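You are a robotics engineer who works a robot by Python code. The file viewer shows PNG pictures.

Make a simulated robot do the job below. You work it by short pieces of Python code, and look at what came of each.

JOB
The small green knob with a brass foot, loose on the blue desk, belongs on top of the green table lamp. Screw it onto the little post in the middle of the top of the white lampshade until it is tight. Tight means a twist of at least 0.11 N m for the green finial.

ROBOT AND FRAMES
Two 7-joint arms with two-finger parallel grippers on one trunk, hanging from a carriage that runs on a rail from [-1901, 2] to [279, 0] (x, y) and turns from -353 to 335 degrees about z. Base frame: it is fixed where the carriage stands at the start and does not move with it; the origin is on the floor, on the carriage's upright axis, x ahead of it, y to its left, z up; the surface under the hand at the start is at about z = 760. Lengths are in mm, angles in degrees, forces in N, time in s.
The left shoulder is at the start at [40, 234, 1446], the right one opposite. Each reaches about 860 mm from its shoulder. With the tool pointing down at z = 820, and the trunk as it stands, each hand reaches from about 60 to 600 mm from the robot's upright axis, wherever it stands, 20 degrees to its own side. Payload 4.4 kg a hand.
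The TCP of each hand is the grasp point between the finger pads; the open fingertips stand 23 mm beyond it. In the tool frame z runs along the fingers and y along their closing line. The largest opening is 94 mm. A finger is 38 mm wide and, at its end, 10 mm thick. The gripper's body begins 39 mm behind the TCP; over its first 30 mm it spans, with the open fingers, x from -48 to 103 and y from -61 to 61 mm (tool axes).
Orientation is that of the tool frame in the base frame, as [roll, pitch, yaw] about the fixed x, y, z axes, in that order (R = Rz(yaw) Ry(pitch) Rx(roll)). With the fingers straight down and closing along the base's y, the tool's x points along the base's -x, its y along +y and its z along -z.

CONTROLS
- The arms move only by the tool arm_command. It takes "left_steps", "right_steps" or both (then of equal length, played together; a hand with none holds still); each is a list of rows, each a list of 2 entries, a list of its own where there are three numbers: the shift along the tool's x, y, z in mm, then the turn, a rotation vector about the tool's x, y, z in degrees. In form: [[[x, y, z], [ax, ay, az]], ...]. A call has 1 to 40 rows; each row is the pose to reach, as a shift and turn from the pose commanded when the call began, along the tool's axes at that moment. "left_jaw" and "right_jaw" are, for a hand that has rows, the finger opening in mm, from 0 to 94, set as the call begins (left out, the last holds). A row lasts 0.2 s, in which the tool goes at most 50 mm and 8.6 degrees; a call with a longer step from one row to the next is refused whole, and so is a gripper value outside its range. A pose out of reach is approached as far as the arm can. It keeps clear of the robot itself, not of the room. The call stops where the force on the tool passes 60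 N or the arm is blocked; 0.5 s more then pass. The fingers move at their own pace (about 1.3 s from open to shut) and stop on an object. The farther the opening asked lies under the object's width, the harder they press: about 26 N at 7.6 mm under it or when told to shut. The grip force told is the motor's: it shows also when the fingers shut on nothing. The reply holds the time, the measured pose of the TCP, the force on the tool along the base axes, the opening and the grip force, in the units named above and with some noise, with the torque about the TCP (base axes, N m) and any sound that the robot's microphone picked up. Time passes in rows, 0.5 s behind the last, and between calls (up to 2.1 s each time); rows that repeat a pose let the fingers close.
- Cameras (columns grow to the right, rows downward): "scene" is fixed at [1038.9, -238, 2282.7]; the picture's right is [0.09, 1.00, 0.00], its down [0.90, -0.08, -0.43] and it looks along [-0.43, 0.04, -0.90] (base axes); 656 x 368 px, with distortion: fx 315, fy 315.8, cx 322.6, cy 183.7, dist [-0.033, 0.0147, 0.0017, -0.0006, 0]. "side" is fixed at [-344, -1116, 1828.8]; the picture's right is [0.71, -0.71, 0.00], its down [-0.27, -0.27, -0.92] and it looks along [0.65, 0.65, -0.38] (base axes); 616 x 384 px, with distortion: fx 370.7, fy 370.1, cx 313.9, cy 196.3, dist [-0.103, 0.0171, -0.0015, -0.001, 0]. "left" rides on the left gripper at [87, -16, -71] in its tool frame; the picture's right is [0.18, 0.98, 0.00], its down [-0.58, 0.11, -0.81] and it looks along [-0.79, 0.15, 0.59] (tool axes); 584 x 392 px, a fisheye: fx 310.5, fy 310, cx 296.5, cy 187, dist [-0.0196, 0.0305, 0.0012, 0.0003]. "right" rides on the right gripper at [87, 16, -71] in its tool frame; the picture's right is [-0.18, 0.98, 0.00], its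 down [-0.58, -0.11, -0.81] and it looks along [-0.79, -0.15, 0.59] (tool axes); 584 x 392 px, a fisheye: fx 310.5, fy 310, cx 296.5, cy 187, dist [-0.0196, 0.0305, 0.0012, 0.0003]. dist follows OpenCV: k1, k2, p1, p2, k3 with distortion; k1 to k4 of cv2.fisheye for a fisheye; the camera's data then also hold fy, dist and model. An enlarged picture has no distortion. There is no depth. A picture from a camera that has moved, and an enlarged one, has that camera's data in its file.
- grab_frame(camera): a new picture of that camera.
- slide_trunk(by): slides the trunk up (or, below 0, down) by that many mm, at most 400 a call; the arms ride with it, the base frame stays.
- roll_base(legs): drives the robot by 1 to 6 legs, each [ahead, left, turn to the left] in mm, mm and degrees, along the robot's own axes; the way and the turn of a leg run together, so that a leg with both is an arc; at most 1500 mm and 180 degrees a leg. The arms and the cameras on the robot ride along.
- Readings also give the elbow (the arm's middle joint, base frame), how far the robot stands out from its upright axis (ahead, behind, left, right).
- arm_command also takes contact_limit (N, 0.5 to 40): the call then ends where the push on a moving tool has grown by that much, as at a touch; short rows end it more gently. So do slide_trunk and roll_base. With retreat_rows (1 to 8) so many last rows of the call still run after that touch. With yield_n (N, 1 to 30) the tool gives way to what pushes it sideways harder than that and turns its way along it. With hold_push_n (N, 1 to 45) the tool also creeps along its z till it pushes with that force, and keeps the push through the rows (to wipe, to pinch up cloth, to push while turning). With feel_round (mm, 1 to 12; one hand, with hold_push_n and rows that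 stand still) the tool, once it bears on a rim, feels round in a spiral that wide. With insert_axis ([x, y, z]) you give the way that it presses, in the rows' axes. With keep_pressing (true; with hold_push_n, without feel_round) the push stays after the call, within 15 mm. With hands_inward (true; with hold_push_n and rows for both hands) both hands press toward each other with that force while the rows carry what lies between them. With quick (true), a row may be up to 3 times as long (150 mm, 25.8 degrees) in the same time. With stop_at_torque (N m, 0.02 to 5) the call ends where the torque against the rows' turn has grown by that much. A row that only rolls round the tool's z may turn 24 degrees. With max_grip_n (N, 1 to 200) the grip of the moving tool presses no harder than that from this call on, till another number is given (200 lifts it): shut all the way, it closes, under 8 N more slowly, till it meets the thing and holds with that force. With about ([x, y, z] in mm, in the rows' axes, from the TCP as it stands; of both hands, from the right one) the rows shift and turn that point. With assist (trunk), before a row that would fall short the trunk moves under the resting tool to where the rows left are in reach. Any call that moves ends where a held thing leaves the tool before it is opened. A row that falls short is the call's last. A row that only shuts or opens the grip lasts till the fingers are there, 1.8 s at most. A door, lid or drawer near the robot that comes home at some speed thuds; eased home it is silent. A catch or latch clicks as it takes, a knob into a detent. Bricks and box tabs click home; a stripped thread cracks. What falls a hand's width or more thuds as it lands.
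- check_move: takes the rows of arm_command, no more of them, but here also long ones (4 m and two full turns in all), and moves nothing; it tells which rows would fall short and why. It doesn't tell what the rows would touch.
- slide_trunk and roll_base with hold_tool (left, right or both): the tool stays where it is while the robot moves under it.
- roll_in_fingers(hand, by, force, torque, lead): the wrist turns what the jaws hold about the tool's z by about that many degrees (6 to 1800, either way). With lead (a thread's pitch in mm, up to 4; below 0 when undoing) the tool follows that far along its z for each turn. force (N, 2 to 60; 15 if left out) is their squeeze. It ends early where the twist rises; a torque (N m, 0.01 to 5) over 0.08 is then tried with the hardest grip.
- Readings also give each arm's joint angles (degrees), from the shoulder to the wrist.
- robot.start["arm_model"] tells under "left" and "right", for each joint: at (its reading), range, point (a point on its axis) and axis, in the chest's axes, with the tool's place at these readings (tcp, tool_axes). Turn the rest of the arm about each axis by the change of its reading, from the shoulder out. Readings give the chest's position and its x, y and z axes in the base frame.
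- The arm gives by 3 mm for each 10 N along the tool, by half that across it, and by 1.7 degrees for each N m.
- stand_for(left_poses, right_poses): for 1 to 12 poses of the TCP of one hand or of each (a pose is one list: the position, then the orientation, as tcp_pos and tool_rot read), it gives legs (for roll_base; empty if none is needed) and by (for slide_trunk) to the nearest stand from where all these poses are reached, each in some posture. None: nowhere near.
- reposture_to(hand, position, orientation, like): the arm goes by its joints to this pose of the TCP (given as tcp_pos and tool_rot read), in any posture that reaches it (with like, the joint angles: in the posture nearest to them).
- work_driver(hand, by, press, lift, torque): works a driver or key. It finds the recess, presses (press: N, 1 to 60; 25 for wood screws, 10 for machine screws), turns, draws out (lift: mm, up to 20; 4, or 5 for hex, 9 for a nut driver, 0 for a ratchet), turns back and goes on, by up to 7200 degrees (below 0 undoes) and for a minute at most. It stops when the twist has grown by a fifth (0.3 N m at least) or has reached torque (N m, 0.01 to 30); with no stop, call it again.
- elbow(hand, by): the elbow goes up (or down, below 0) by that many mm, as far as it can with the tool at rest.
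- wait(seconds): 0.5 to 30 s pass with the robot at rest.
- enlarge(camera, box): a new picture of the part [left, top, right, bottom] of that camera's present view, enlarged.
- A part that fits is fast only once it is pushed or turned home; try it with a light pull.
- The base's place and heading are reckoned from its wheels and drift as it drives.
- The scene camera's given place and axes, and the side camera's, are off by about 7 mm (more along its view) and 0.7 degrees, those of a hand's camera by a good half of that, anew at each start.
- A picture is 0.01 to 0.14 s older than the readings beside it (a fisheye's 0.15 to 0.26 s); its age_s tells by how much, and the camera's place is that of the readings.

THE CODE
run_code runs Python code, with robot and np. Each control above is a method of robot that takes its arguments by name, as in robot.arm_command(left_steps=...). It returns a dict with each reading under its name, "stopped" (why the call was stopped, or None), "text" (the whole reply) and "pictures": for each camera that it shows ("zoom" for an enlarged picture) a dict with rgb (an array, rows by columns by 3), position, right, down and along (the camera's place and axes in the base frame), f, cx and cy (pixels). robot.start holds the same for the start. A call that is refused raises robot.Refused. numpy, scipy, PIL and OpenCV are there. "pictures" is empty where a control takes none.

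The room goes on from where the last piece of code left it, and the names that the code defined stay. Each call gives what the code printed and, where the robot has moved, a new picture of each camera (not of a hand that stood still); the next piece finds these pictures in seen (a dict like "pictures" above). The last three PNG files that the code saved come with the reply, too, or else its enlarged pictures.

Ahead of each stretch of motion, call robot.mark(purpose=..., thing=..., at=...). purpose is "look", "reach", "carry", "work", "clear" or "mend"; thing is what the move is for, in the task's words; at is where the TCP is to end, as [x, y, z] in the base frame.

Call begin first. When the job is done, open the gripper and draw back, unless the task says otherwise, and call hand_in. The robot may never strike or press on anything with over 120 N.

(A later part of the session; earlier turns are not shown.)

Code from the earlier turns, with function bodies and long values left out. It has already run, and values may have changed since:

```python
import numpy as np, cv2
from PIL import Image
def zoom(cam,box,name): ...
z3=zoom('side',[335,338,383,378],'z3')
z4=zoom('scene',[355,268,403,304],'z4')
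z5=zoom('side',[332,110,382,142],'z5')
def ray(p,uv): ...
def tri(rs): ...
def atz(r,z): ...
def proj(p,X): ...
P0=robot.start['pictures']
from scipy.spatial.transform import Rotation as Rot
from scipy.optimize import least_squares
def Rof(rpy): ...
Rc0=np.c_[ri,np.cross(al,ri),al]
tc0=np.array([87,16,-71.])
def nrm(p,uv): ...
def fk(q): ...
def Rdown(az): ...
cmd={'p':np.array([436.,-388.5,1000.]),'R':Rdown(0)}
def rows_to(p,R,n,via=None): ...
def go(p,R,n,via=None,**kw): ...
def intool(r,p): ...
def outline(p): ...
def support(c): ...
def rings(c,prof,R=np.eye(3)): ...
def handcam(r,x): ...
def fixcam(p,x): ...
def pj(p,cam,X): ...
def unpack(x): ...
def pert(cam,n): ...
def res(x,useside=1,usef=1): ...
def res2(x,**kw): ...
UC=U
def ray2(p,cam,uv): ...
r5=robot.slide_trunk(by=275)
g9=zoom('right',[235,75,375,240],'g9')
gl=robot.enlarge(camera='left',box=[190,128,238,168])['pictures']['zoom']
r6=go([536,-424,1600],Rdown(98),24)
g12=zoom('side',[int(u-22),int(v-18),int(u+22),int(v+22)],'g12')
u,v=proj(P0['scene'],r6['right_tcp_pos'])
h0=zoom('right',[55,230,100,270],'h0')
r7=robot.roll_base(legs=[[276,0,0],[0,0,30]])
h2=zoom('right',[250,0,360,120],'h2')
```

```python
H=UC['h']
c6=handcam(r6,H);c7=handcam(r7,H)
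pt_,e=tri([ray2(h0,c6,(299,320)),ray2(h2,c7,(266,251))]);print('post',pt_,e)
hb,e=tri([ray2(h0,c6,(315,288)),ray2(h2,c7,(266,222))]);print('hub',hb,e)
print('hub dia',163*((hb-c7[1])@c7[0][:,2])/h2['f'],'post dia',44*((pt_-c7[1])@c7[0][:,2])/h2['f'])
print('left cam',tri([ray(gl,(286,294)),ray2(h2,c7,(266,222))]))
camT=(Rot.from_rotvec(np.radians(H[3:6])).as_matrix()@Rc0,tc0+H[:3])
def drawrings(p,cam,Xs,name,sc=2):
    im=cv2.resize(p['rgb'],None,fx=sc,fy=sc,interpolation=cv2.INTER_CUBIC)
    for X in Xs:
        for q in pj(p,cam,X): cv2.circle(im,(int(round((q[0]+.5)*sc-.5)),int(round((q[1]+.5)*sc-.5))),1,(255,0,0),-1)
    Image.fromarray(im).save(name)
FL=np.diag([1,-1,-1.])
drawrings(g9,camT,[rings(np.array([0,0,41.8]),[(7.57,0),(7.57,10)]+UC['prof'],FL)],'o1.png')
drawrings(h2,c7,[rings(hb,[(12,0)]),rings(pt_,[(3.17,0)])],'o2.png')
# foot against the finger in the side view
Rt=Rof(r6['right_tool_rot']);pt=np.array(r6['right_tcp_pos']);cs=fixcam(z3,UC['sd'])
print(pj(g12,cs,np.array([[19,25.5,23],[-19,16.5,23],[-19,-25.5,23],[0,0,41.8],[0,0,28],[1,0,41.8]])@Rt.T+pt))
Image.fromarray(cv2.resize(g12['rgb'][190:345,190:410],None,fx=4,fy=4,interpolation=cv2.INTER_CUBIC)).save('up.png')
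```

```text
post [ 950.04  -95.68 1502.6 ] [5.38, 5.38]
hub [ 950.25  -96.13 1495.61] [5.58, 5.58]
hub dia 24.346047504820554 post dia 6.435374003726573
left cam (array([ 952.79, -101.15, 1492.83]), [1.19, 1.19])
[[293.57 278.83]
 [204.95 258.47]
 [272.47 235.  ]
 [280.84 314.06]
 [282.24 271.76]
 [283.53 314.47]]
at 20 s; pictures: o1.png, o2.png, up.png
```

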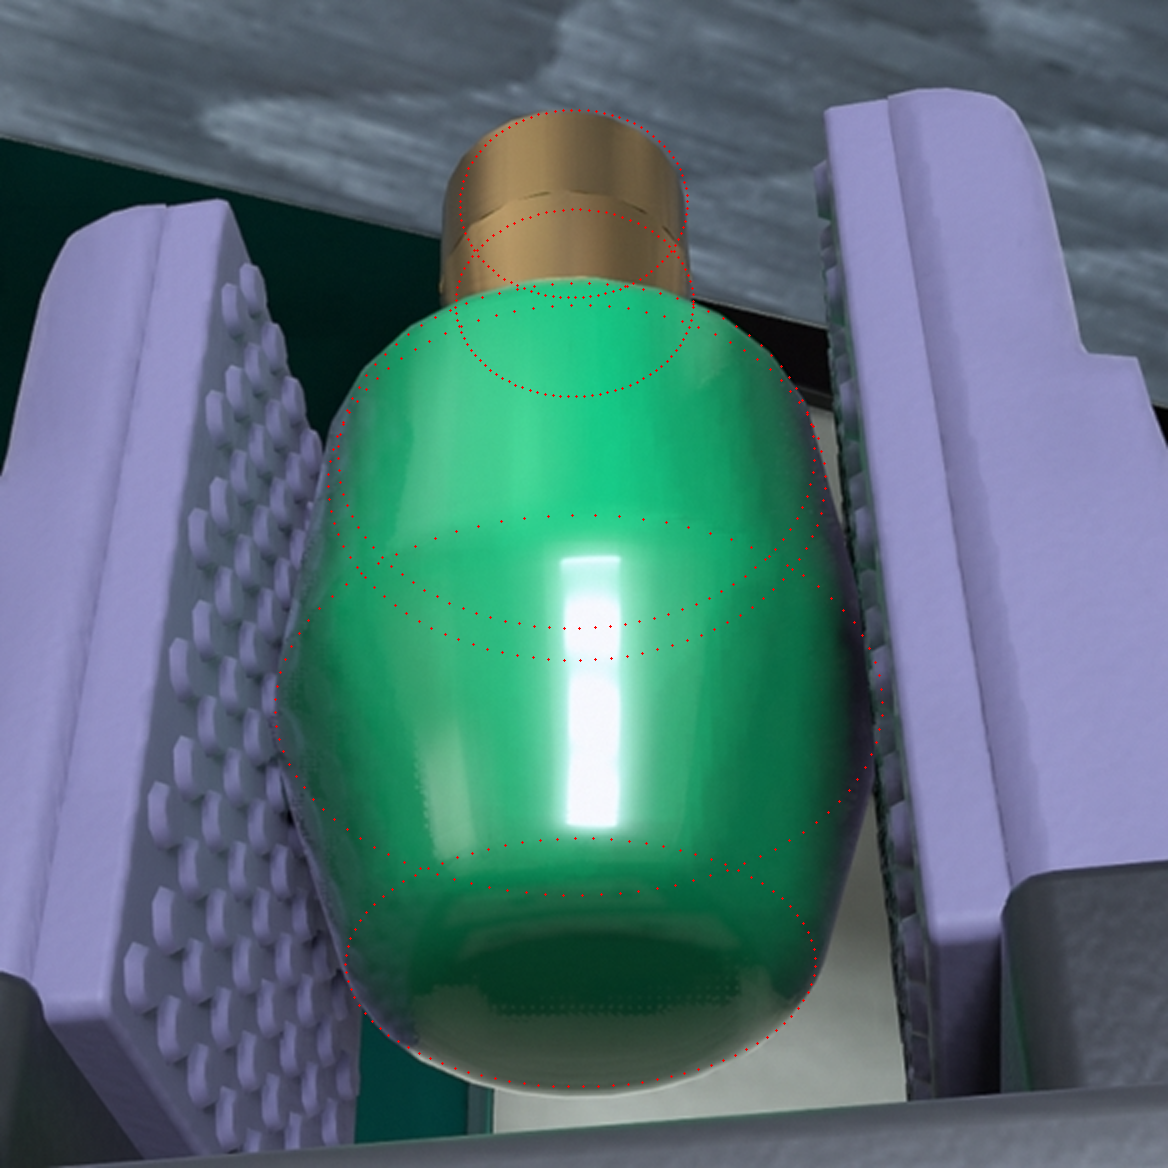

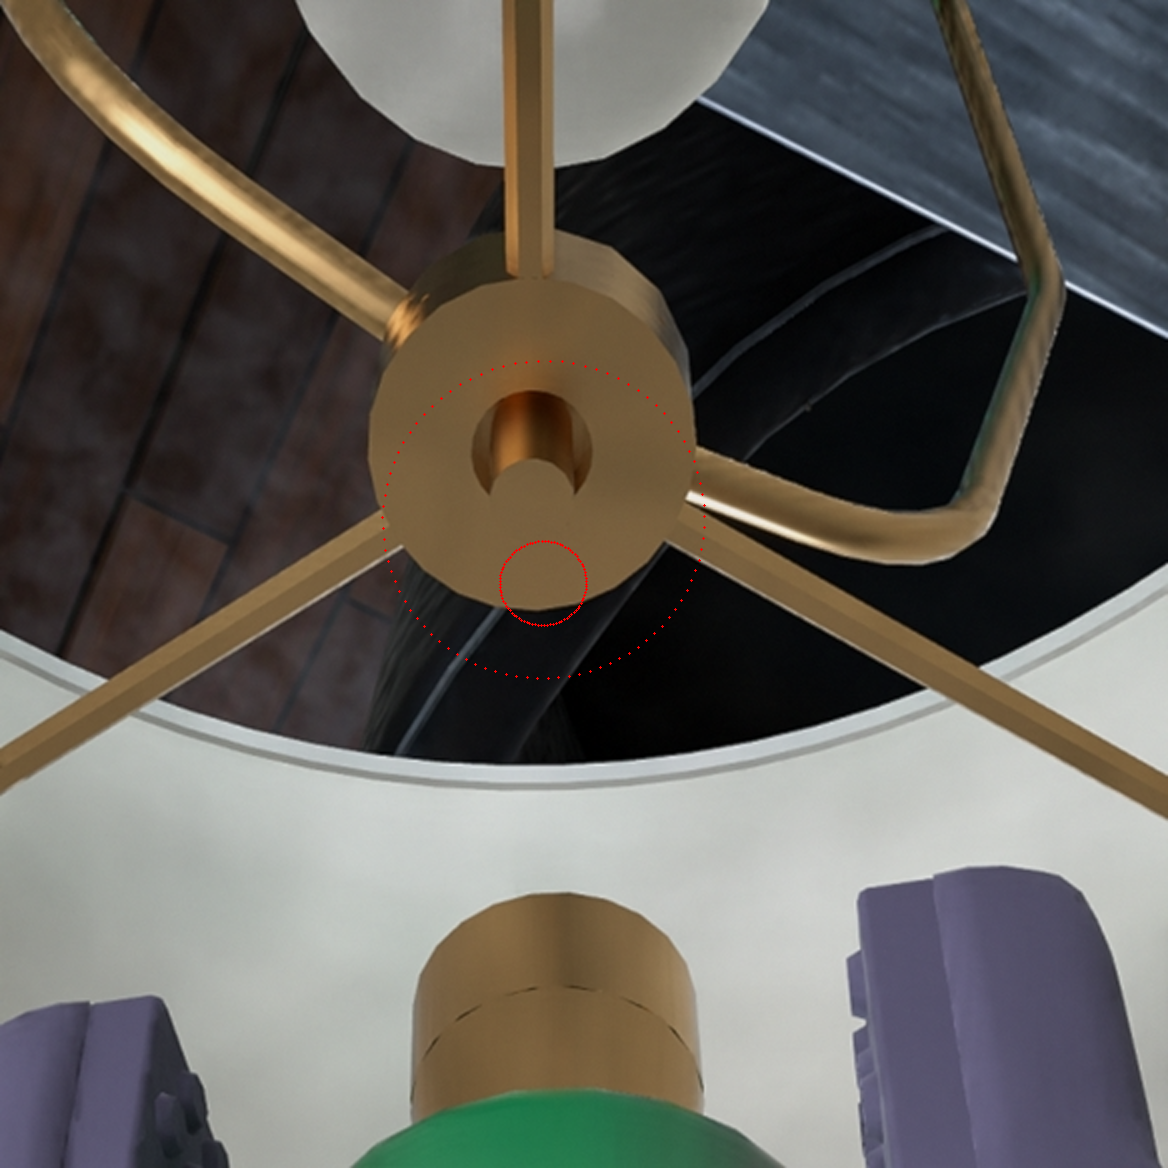

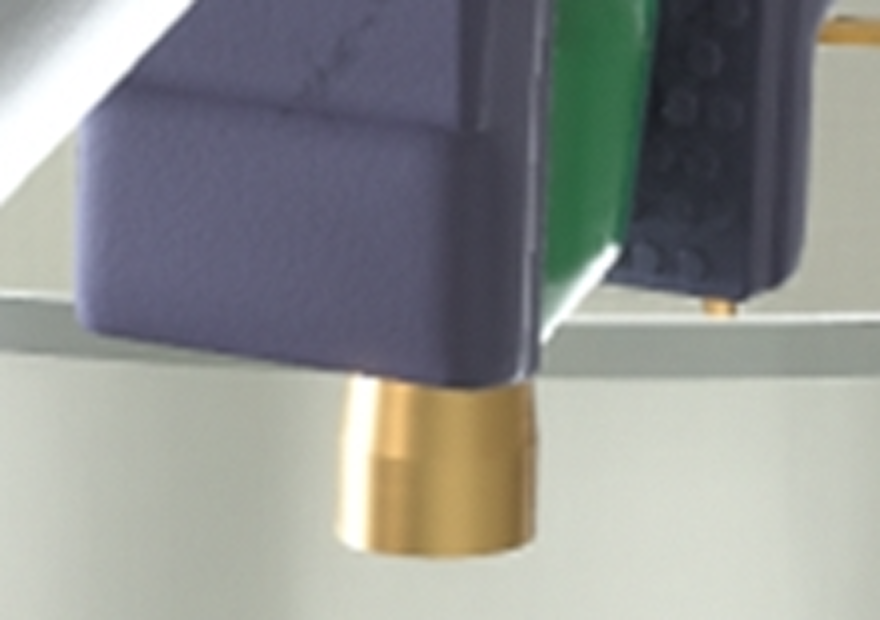

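```python
def fitcirc(p,cam,pts,r,x0):
    def f(x): return [np.linalg.norm((atz(ray2(p,cam,uv),x[2])-x)[:2])-r for uv in pts]
    so=least_squares(f,x0);return so.x,np.round(so.fun,2)
hp=[(184,220),(348,222),(265,138.5),(267,304.5)]
for rr in (11.8,12,12.2): print(rr,fitcirc(h2,c7,hp,rr,hb))
fp=[(220.5,101),(342.5,101),(283,55)]
print(fitcirc(g9,camT,fp,8,[0,0,42]))
```

```text
11.8 (array([ 954.04, -101.54, 1497.64]), array([-0.01, -0.01,  0.01,  0.01]))
12 (array([ 953.36, -100.25, 1494.66]), array([-0.01, -0.01,  0.01,  0.01]))
12.2 (array([ 952.67,  -98.95, 1491.69]), array([-0.01, -0.01,  0.01,  0.01]))
(array([ 1.4 , -0.45, 39.24]), array([ 0.,  0., -0.]))
at 20 s; pictures: none, as the robot has not moved
```

```python
cmd['p']=np.array([952.0,-101.6,1600.8]);cmd['R']=Rdown(127.8)
robot.mark(purpose='carry',thing='small green knob',at=[953.4,-100.3,1542])
r8=go([953.4,-100.3,1554],Rdown(127.8),5)
h3=zoom('side',[340,112,378,138],'h3')
h4=zoom('right',[262,45,342,120],'h4')
Image.fromarray(cv2.resize(h3['rgb'][110:290,200:400],None,fx=5,fy=5,interpolation=cv2.INTER_CUBIC)).save('up.png')
```

```text
t: 21.4
left_tcp_pos: [654.3, 242.7, 1953.6]
left_tool_rot: [-179.9, 0.1, -150.1]
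left_ft_force: [-0.4, -0.7, -0.6]
left_ft_torque: [0.02, -0.01, 0.0]
left_finger_gap: 93.9
left_finger_force: 0.0
left_joint angles: [153.0, -2.1, -126.6, 44.3, -22.4, 115.3, -139.4]
left_elbow: [375.6, 283.2, 1951.7]
right_tcp_pos: [954.4, -100.3, 1554.2]
right_tool_rot: [180.0, -0.1, -52.1]
right_ft_force: [0.0, 0.0, -0.8]
right_ft_torque: [0.03, 0.01, 0.03]
right_finger_gap: 31.0
right_finger_force: 26.4
right_joint angles: [92.4, 61.5, -78.8, 90.0, 91.1, -103.5, -69.2]
right_elbow: [763.0, -354.3, 1637.3]
right joints allow a turn about the tool's z of: [240.0, -100.0]
trunk travel left (down, up): [-762.0, 8.0]
robot x, y, heading: [274.6, -3.0, 29.9]
stands out: [590.0, 94.0, 302.0, 620.0]
chest position: [275.5, -0.1, 1626.6]
chest axes: [[0.867, 0.4984, -0.0001], [-0.4984, 0.867, 0.0], [0.0001, 0.0, 1.0]]
h3 {'position': array([ -344. , -1116. ,  1828.8]), 'right': array([ 0.71, -0.71,  0.  ]), 'down': array([-0.27, -0.27, -0.92]), 'along': array([ 0.65,  0.65, -0.38]), 'f': 5203.4, 'cx': -329.3, 'cy': 1200.5, 'age_s': 0.107, 'rgb': (385, 616, 3)}
h4 {'position': array([ 995. , -178.9, 1626.3]), 'right': array([-0.89, -0.46,  0.  ]), 'down': array([-0.27,  0.53,  0.8 ]), 'along': array([-0.37,  0.72, -0.59]), 'f': 2084.8, 'cx': 251.3, 'cy': 1040.7, 'age_s': 0.192, 'rgb': (584, 584, 3)}
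at 21 s; pictures: scene, right, side, h3.png, h4.png, up.png
```

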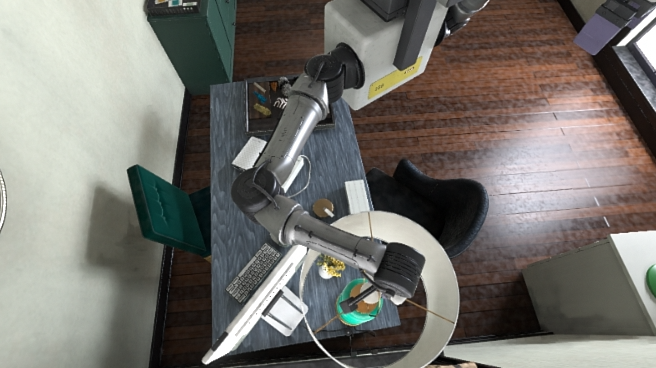

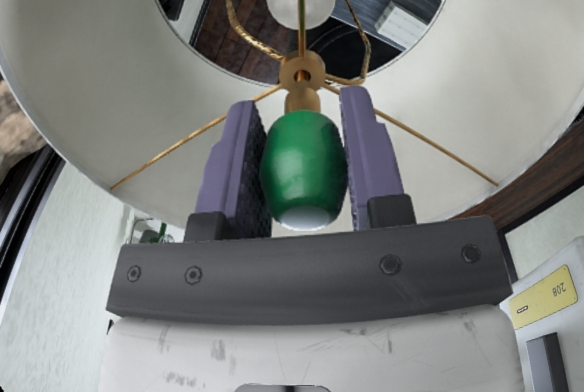

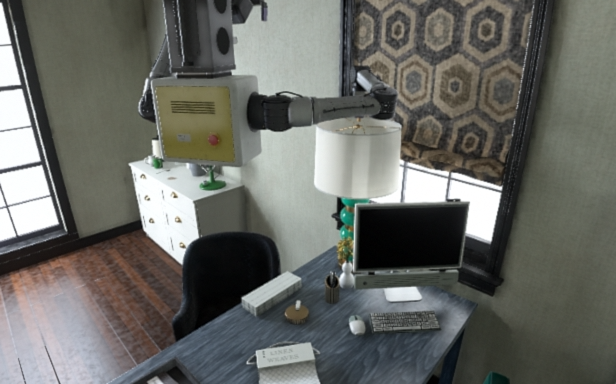

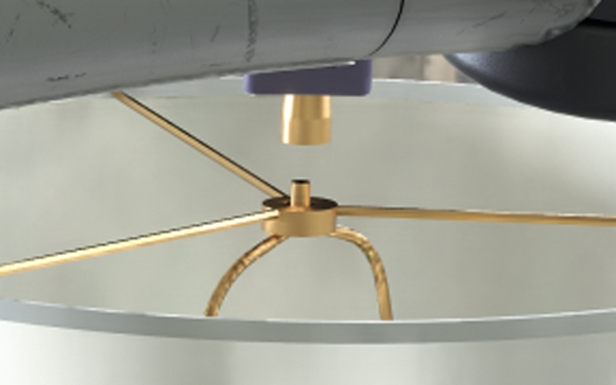

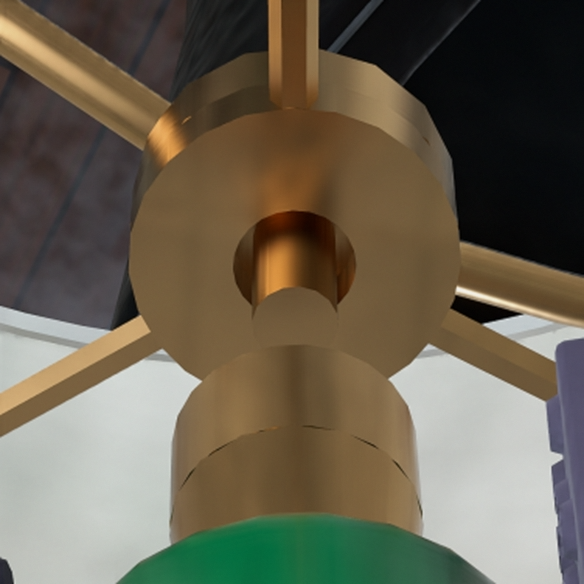

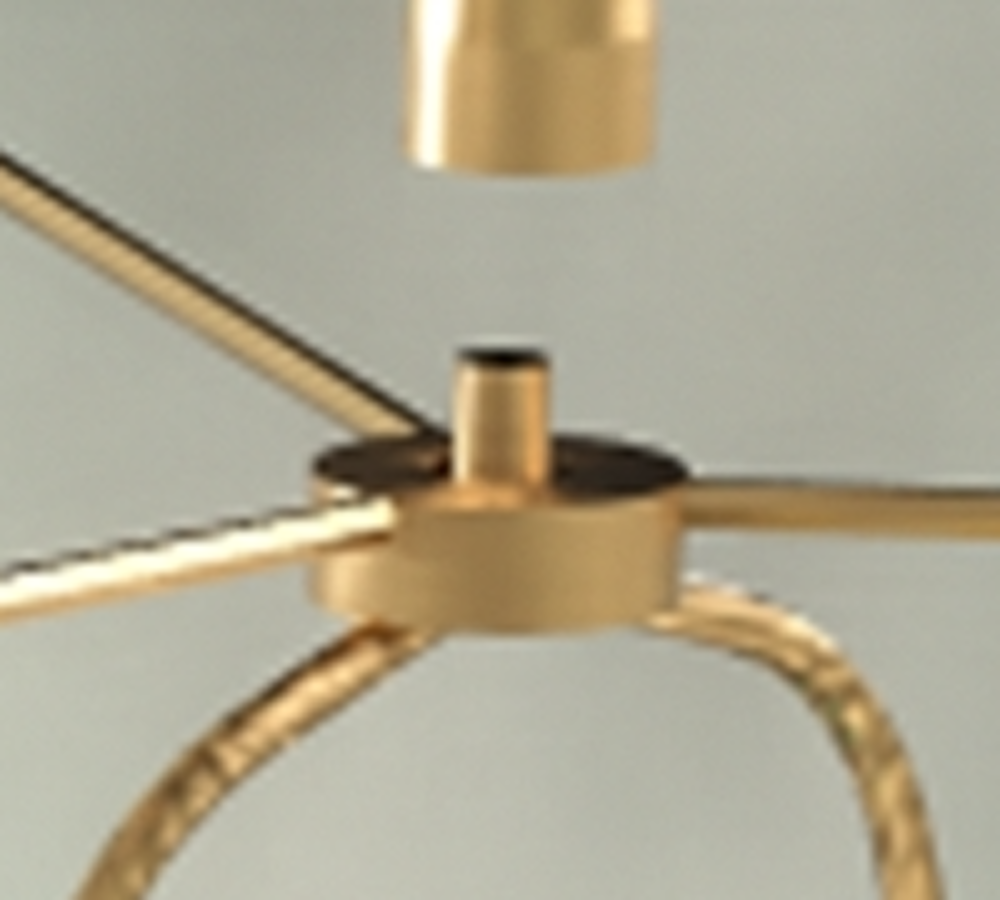

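```python
for zf in (41,42):
    foot=atz(ray2(h4,camT,(293.5,445)),zf);po=atz(ray2(h4,camT,(295.5,327)),zf+12.8);hu=atz(ray2(h4,camT,(294.7,267)),zf+20.1)
    print(foot,po,hu)
c8=handcam(r8,H)
print(tri([ray2(h4,c8,(295.5,327)),ray2(h2,c7,(266,251))]))
Rt=Rof(r8['right_tool_rot']);pt=np.array(r8['right_tcp_pos'])
print(pj(h3,cs,np.array([[19,23,23],[-19,23,23],[0,0,42],[0,0,54.8],[-1,0,54.8]])@Rt.T+pt))
im=h3['rgb'].astype(float);sat=im[...,0]-im[...,2]
for v in (130,135,190,195): print(v,np.round(sat[v,276:336]).astype(int).tolist())
```

```text
[ 0.44 -0.61 41.  ] [ 0.47 -0.44 53.8 ] [ 0.36 -0.49 61.1 ]
[-0.32 -0.74 42.  ] [-0.21 -0.55 54.8 ] [-0.29 -0.6  62.1 ]
(array([ 951.03,  -94.48, 1489.89]), [0.67, 0.67])
[[343.71  83.09]
 [219.67  81.86]
 [280.34 129.89]
 [278.99 170.67]
 [275.79 170.63]]
130 [13, 13, 16, 24, 38, 55, 63, 58, 41, 18, 15, 29, 58, 79, 90, 93, 93, 93, 94, 94, 93, 92, 89, 86, 84, 83, 81, 80, 80, 79, 80, 81, 83, 83, 83, 84, 86, 87, 87, 88, 88, 88, 88, 87, 87, 89, 89, 90, 90, 90, 89, 87, 81, 72, 56, 39, 23, 14, 12, 14]
135 [13, 13, 17, 27, 43, 58, 65, 57, 37, 16, 18, 36, 63, 81, 90, 91, 90, 91, 92, 92, 92, 91, 89, 85, 82, 80, 80, 79, 79, 78, 79, 80, 81, 83, 84, 85, 86, 87, 87, 88, 88, 88, 88, 87, 88, 87, 88, 89, 90, 90, 89, 87, 82, 71, 54, 36, 22, 15, 13, 13]
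190 [36, 29, 23, 19, 17, 14, 14, 13, 13, 12, 12, 13, 15, 23, 40, 60, 73, 79, 80, 80, 82, 81, 80, 78, 78, 80, 83, 90, 100, 113, 120, 114, 92, 63, 37, 18, 11, 11, 11, 12, 13, 13, 12, 12, 12, 11, 12, 12, 13, 13, 13, 13, 13, 13, 13, 12, 11, 11, 12, 12]
195 [76, 75, 72, 68, 63, 55, 46, 35, 26, 21, 18, 16, 17, 24, 38, 58, 72, 80, 83, 83, 81, 79, 77, 76, 76, 79, 82, 89, 99, 112, 121, 115, 94, 65, 37, 20, 13, 12, 12, 13, 13, 13, 13, 13, 13, 13, 12, 12, 13, 13, 12, 13, 13, 13, 12, 12, 12, 13, 12, 13]
at 21 s; pictures: none, as the robot has not moved
```

```python
def brief(r):
    print('\n'.join(l for l in r['text'].split('\n') if not l.startswith(('left','chest','stands','robot x','trunk'))));print('stopped:',r['stopped'])
robot.mark(purpose='carry',thing='small green knob',at=[953,-99.5,1539])
rows=[[[-0.6,-0.1,3],[0,0,0]],[[-1.1,-0.2,7],[0,0,0]],[[-1.1,-0.2,10],[0,0,0]]]+[[[-1.1,-0.2,z],[0,0,0]] for z in (11.5,12.5,13.5,14.5,15.5,16.5,17.5,18.5)]
r9=robot.arm_command(right_steps=rows,contact_limit=3);brief(r9)
h5=zoom('side',[340,112,378,138],'h5')
h6=zoom('right',[235,55,375,240],'h6')
Image.fromarray(cv2.resize(h5['rgb'][110:290,200:400],None,fx=5,fy=5,interpolation=cv2.INTER_CUBIC)).save('up.png')
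```

```text
t: 24.1
right_tcp_pos: [954.1, -97.9, 1537.2]
right_tool_rot: [179.9, -0.1, -52.3]
right_ft_force: [1.2, 0.3, -0.7]
right_ft_torque: [-0.05, 0.07, -0.02]
right_finger_gap: 31.0
right_finger_force: 26.1
right_joint angles: [90.6, 61.7, -79.0, 90.6, 90.4, -101.8, -69.0]
right_elbow: [762.8, -355.8, 1634.5]
right joints allow a turn about the tool's z of: [240.0, -100.0]
stopped in row 11 (right hand): the force on the tool changed by as much as was asked; the commanded pose now lies on the row's line, as far along as the tool got
stopped: stopped in row 11 (right hand): the force on the tool changed by as much as was asked; the commanded pose now lies on the row's line, as far along as the tool got
h5 {'position': array([ -344. , -1116. ,  1828.8]), 'right': array([ 0.71, -0.71,  0.  ]), 'down': array([-0.27, -0.27, -0.92]), 'along': array([ 0.65,  0.65, -0.38]), 'f': 5203.4, 'cx': -329.3, 'cy': 1200.5, 'age_s': 0.101, 'rgb': (385, 616, 3)}
h6 {'position': array([ 994.1, -177.9, 1608.8]), 'right': array([-0.89, -0.46,  0.  ]), 'down': array([-0.27,  0.53,  0.8 ]), 'along': array([-0.37,  0.71, -0.59]), 'f': 908.4, 'cx': 263.8, 'cy': 423.1, 'age_s': 0.186, 'rgb': (584, 584, 3)}
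at 24 s; pictures: scene, right, side, h5.png, h6.png, up.png
```

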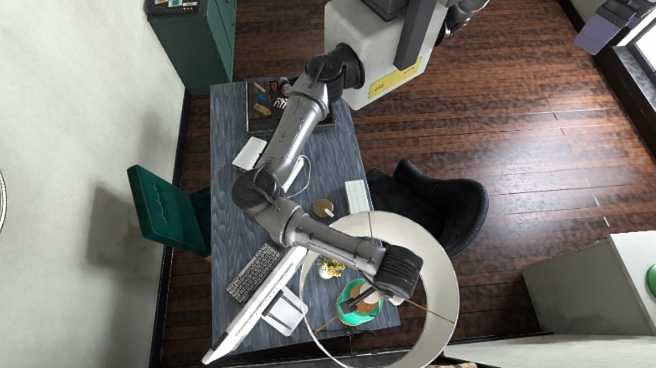

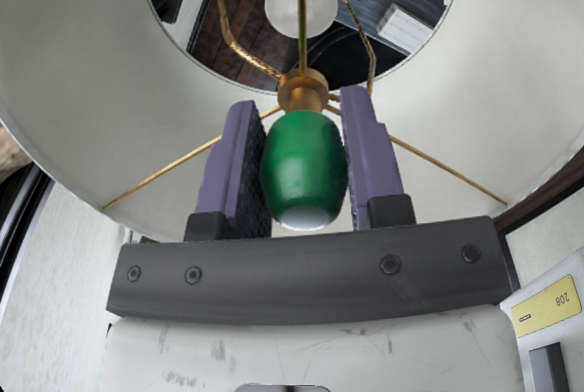

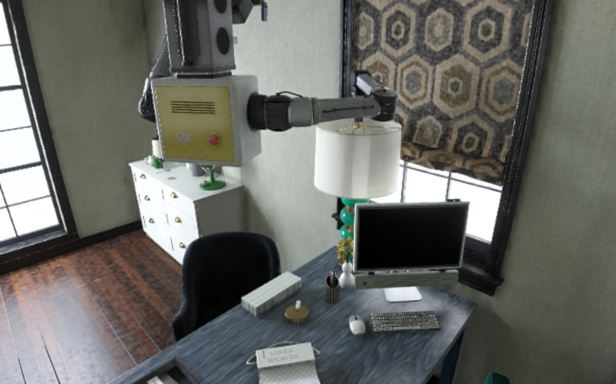

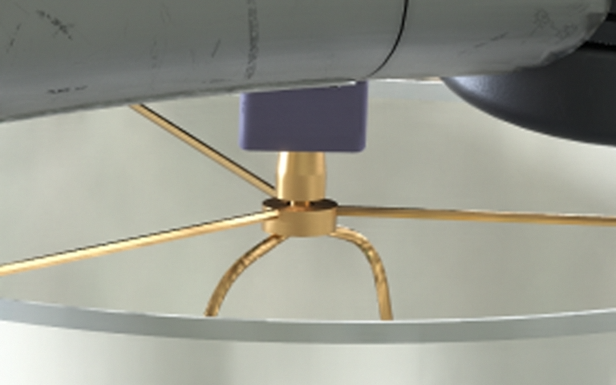

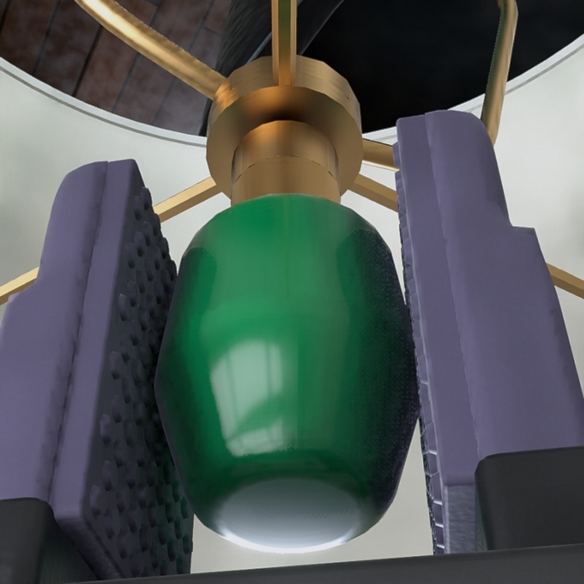

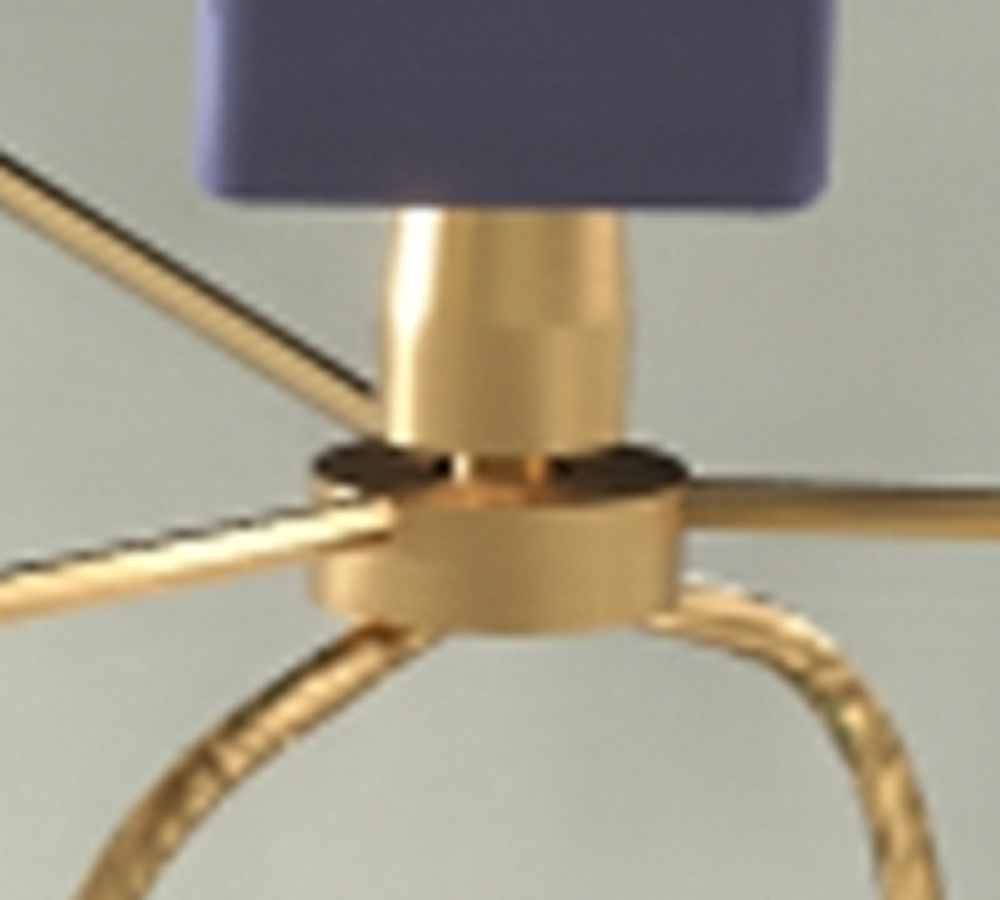

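```python
robot.mark(purpose='work',thing='small green knob',at=[953.5,-99,1535])
angs=[8,20,36,54,72,90,108,126,144,162,180,198,213,225]
r10=robot.arm_command(right_steps=[[[0,0,0],[0,0,a]] for a in angs],hold_push_n=3,stop_at_torque=0.15);brief(r10)
def look():
    a=zoom('side',[340,112,378,138],'h5')
    b=zoom('right',[235,55,375,240],'h6')
    Image.fromarray(cv2.resize(a['rgb'][110:290,200:400],None,fx=5,fy=5,interpolation=cv2.INTER_CUBIC)).save('up.png');return a,b
L10=look()
```

```text
t: 27.4
right_tcp_pos: [952.7, -98.7, 1536.9]
right_tool_rot: [179.9, 0.0, 82.7]
right_ft_force: [-1.2, 1.5, 2.7]
right_ft_torque: [0.01, -0.01, 0.0]
right_finger_gap: 31.0
right_finger_force: 26.3
right_joint angles: [83.5, 60.9, -68.9, 90.9, 86.7, -105.4, 156.1]
right_elbow: [767.1, -350.0, 1609.2]
right joints allow a turn about the tool's z of: [10.0, -320.0]
stopped: None
h5 {'position': array([ -344. , -1116. ,  1828.8]), 'right': array([ 0.71, -0.71,  0.  ]), 'down': array([-0.27, -0.27, -0.92]), 'along': array([ 0.65,  0.65, -0.38]), 'f': 5203.4, 'cx': -329.3, 'cy': 1200.5, 'age_s': 0.097, 'rgb': (385, 616, 3)}
h6 {'position': array([ 980.2,  -14.9, 1608.8]), 'right': array([ 0.95, -0.31,  0.01]), 'down': array([-0.19, -0.56,  0.81]), 'along': array([-0.24, -0.77, -0.59]), 'f': 908.4, 'cx': 263.8, 'cy': 423.1, 'age_s': 0.182, 'rgb': (584, 584, 3)}
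at 27 s; pictures: scene, right, side, h5.png, h6.png, up.png
```

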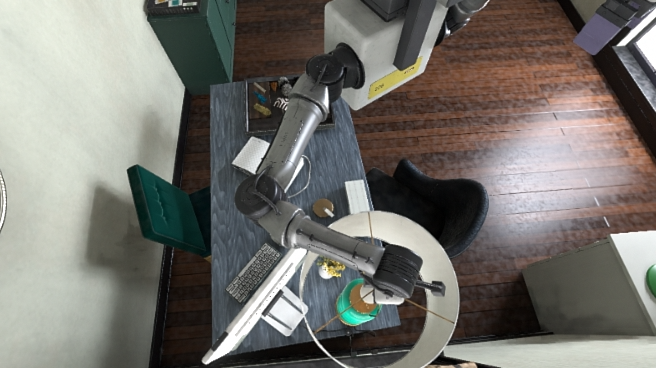

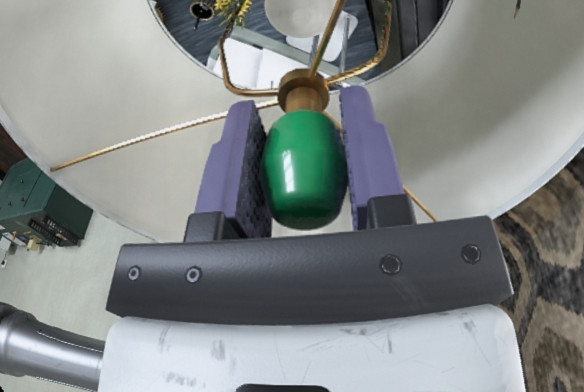

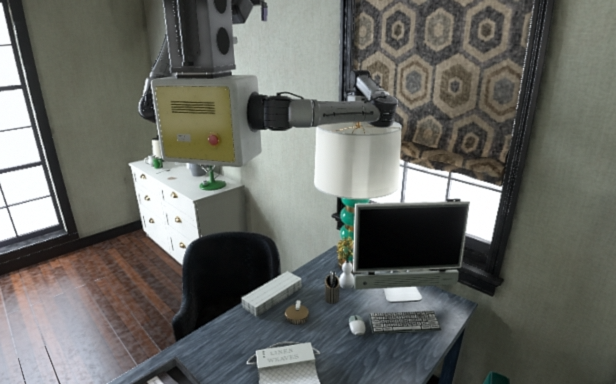

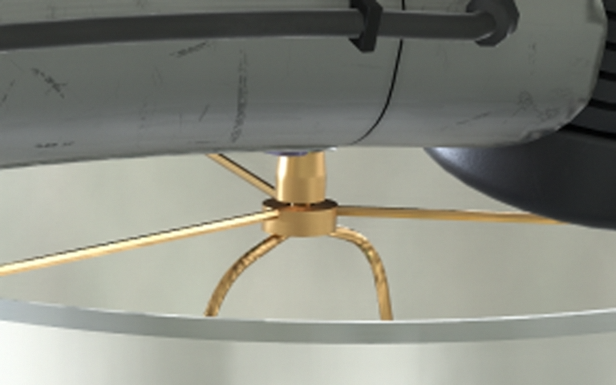

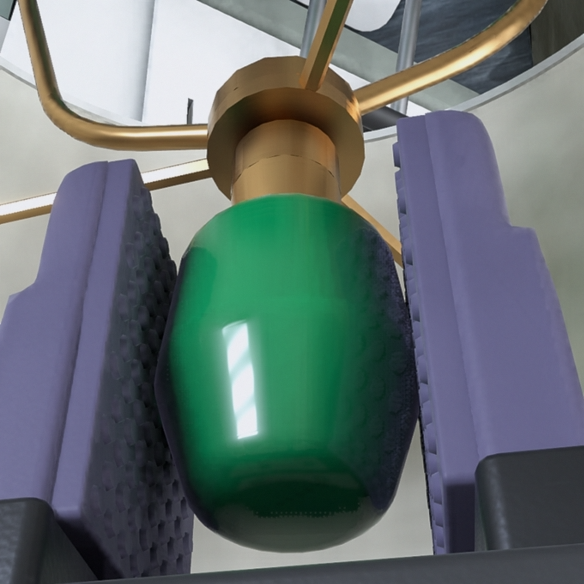

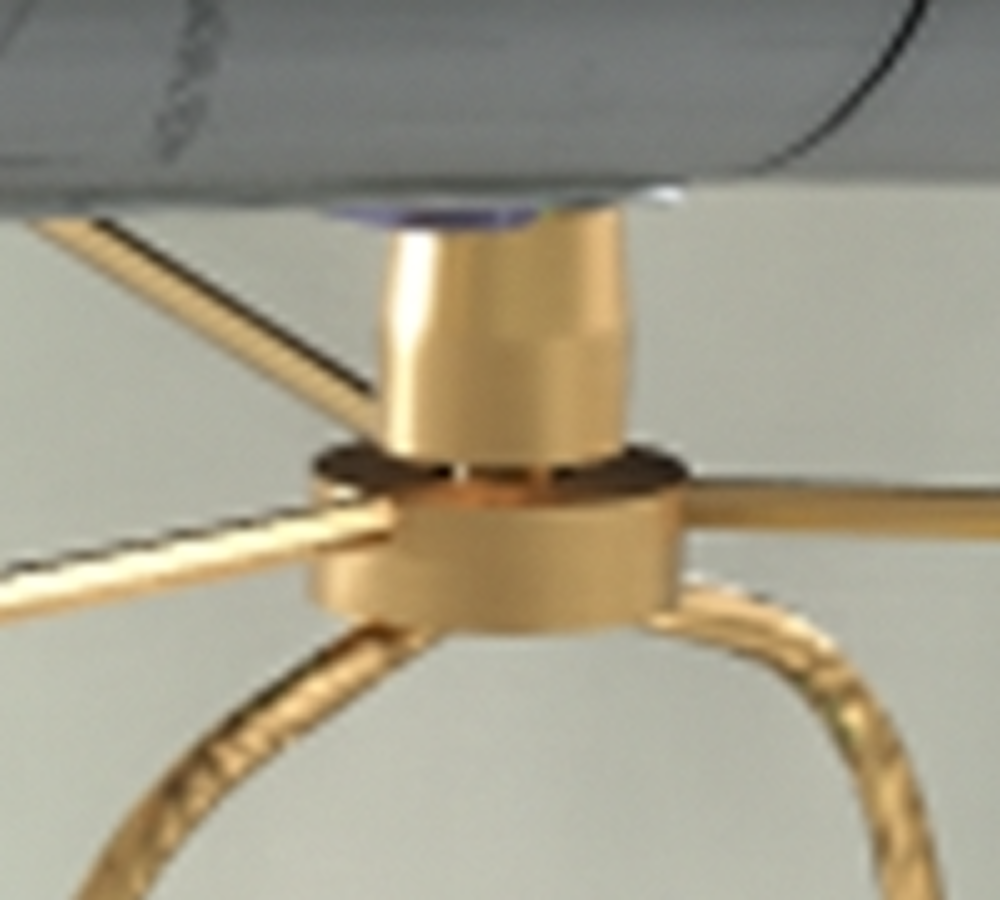

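```python
robot.mark(purpose='work',thing='small green knob',at=[953.3,-98.7,1535])
r11=robot.roll_in_fingers(hand='right',by=1080,force=15,torque=0.17,lead=0.95);brief(r11)
L11=look()
```

```text
t: 51.0
right_tcp_pos: [953.5, -98.5, 1534.5]
right_tool_rot: [179.7, -0.3, -163.5]
right_ft_force: [0.4, 1.2, -0.3]
right_mean force: [0.0, 0.13, 0.14]
right_ft_torque: [0.0, -0.01, -0.02]
right_finger_gap: 48.2
right_finger_force: 0.1
right_joint angles: [71.1, 57.1, -50.1, 90.6, 79.6, -113.6, 41.1]
right_elbow: [769.1, -336.3, 1571.5]
fingers rolled: 300.0
strokes: 4
stopped: the twist at the wrist rose to the torque asked for
stopped: the twist at the wrist rose to the torque asked for
h5 {'position': array([ -344. , -1116. ,  1828.8]), 'right': array([ 0.71, -0.71,  0.  ]), 'down': array([-0.27, -0.27, -0.92]), 'along': array([ 0.65,  0.65, -0.38]), 'f': 5203.4, 'cx': -329.3, 'cy': 1200.5, 'age_s': 0.114, 'rgb': (385, 616, 3)}
h6 {'position': array([ 865.9, -107.8, 1607.3]), 'right': array([-0.1 ,  0.99,  0.  ]), 'down': array([0.59, 0.06, 0.8 ]), 'along': array([ 0.8 ,  0.08, -0.59]), 'f': 908.4, 'cx': 263.8, 'cy': 423.1, 'age_s': 0.166, 'rgb': (584, 584, 3)}
at 51 s; pictures: scene, right, side, h5.png, h6.png, up.png
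```

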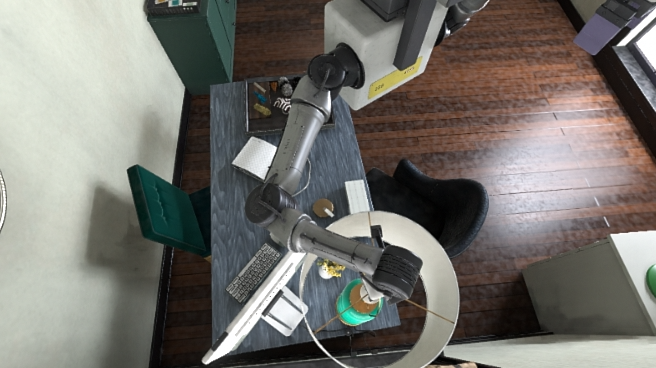

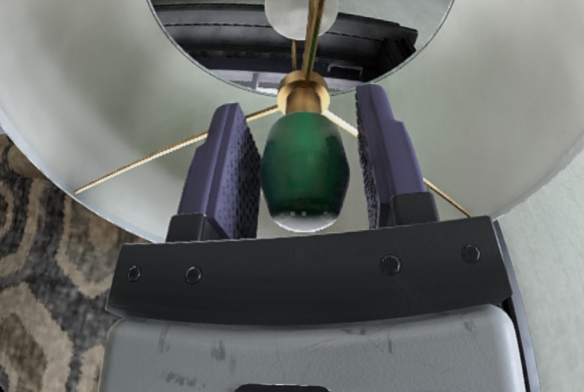

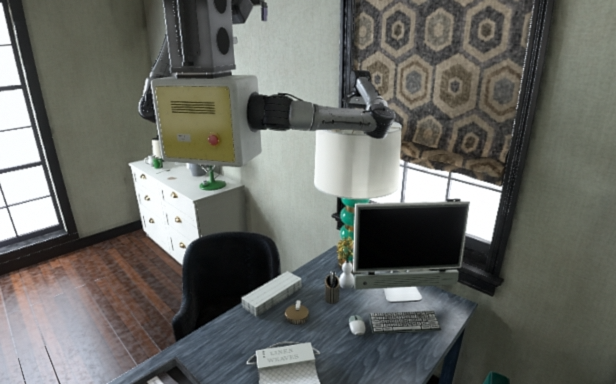

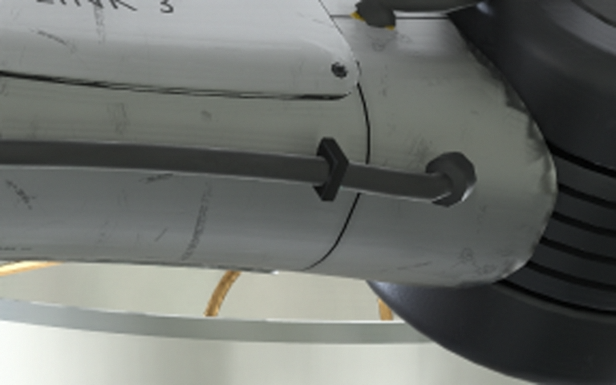

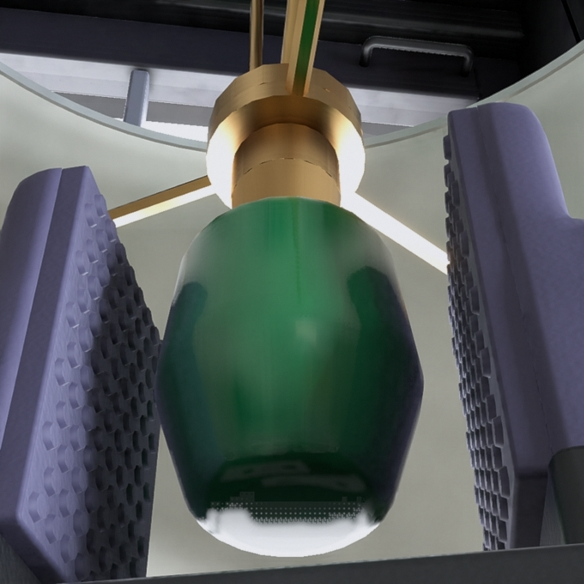

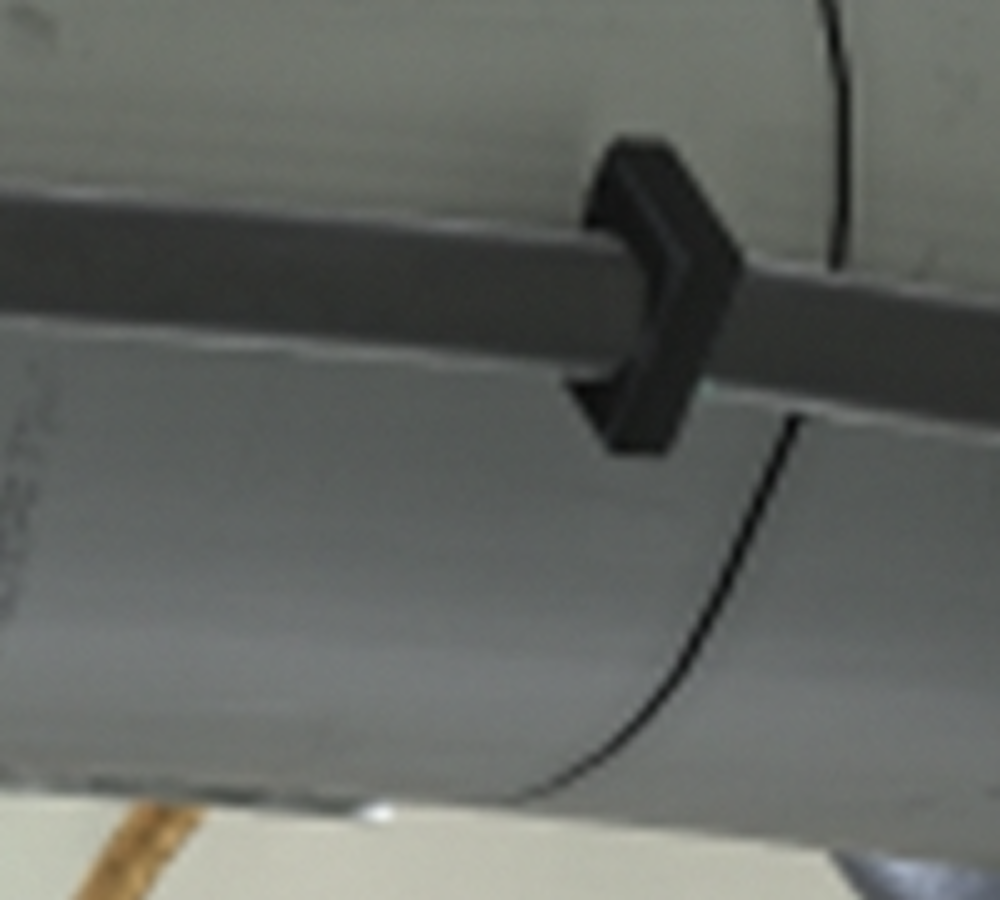

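```python
k1=zoom('right',[268,62,340,122],'k1')
k2=zoom('scene',[290,200,470,368],'k2')
k3=zoom('left',[0,0,150,90],'k3')
print(proj(r7['pictures']['left'] if 'left' in r7['pictures'] else robot.grab_frame(camera='left')['pictures']['left'],[953,-99,1497]))
```

```text
k1 {'position': array([ 865.9, -107.8, 1607.3]), 'right': array([-0.1 ,  0.99,  0.  ]), 'down': array([0.59, 0.06, 0.8 ]), 'along': array([ 0.8 ,  0.08, -0.59]), 'f': 2178.6, 'cx': 235.4, 'cy': 993.1, 'age_s': 0.166, 'rgb': (584, 584, 3)}
k2 {'position': array([1038.9, -238. , 2282.7]), 'right': array([0.09, 1.  , 0.  ]), 'down': array([ 0.9 , -0.08, -0.43]), 'along': array([-0.43,  0.04, -0.9 ]), 'f': 692.6, 'cx': 199.7, 'cy': -35.9, 'age_s': 0.095, 'rgb': (373, 656, 3)}
k3 {'position': array([ 587.1,  184.7, 2024.7]), 'right': array([-0.65,  0.76, -0.  ]), 'down': array([0.45, 0.39, 0.81]), 'along': array([ 0.61,  0.52, -0.59]), 'f': 511.8, 'cx': 855.9, 'cy': 652.4, 'age_s': 0.209, 'rgb': (584, 584, 3)}
[56.69 -8.81]
at 51 s; pictures: k1.png, k2.png, k3.png
```

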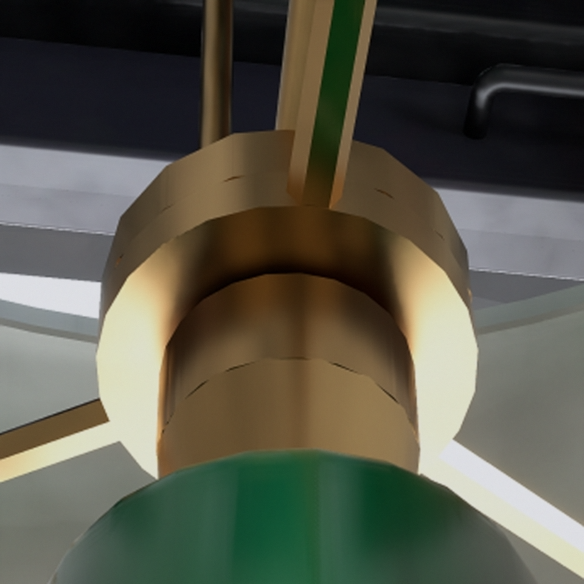

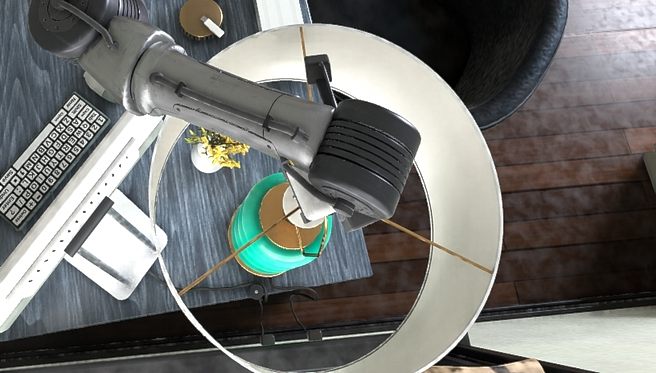

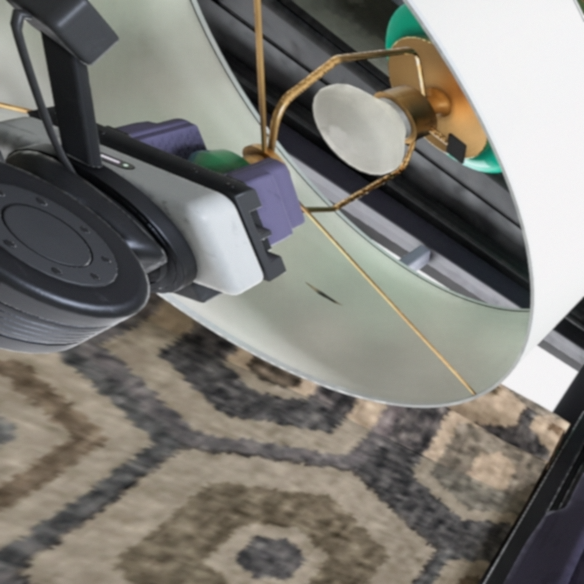

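```python
def gapfit(p,hubl,hubr,hubn,fl,fr,fn):
    def f(x):
        q=pj(p,camT,rings(x[:3],[(12,0)]));w=pj(p,camT,rings(x[:3],[(x[4],-x[3])]))
        return [q[:,0].min()-hubl,q[:,0].max()-hubr,q[:,1].min()-hubn,np.ptp(w[:,0])-(fr-fl),w[:,1].min()-fn]
    return least_squares(f,[0,0,43,1,8]).x
print('now',gapfit(k1,97,478,205.5,161,415,272))
print('now, coarse',gapfit(L11[1],206,366,95,233,339,123))
print('after 225',gapfit(L10[1],207,365,86.5,233,339,119))
print('first touch',gapfit(h6,206,363,85,231,338,120))
Image.fromarray(np.hstack([cv2.resize(p['rgb'][50:210,195:380],None,fx=3,fy=3,interpolation=cv2.INTER_CUBIC) for p in (h6,L10[1],L11[1])])).save('cmp.png')
```

```text
now [-0.04 -0.2  41.25  0.75  7.99]
now, coarse [ 0.49 -0.05 40.35  0.7   7.94]
after 225 [ 0.19 -0.08 42.85  1.9   8.  ]
first touch [-0.15 -0.37 43.8   2.69  8.1 ]
at 51 s; pictures: cmp.png
```

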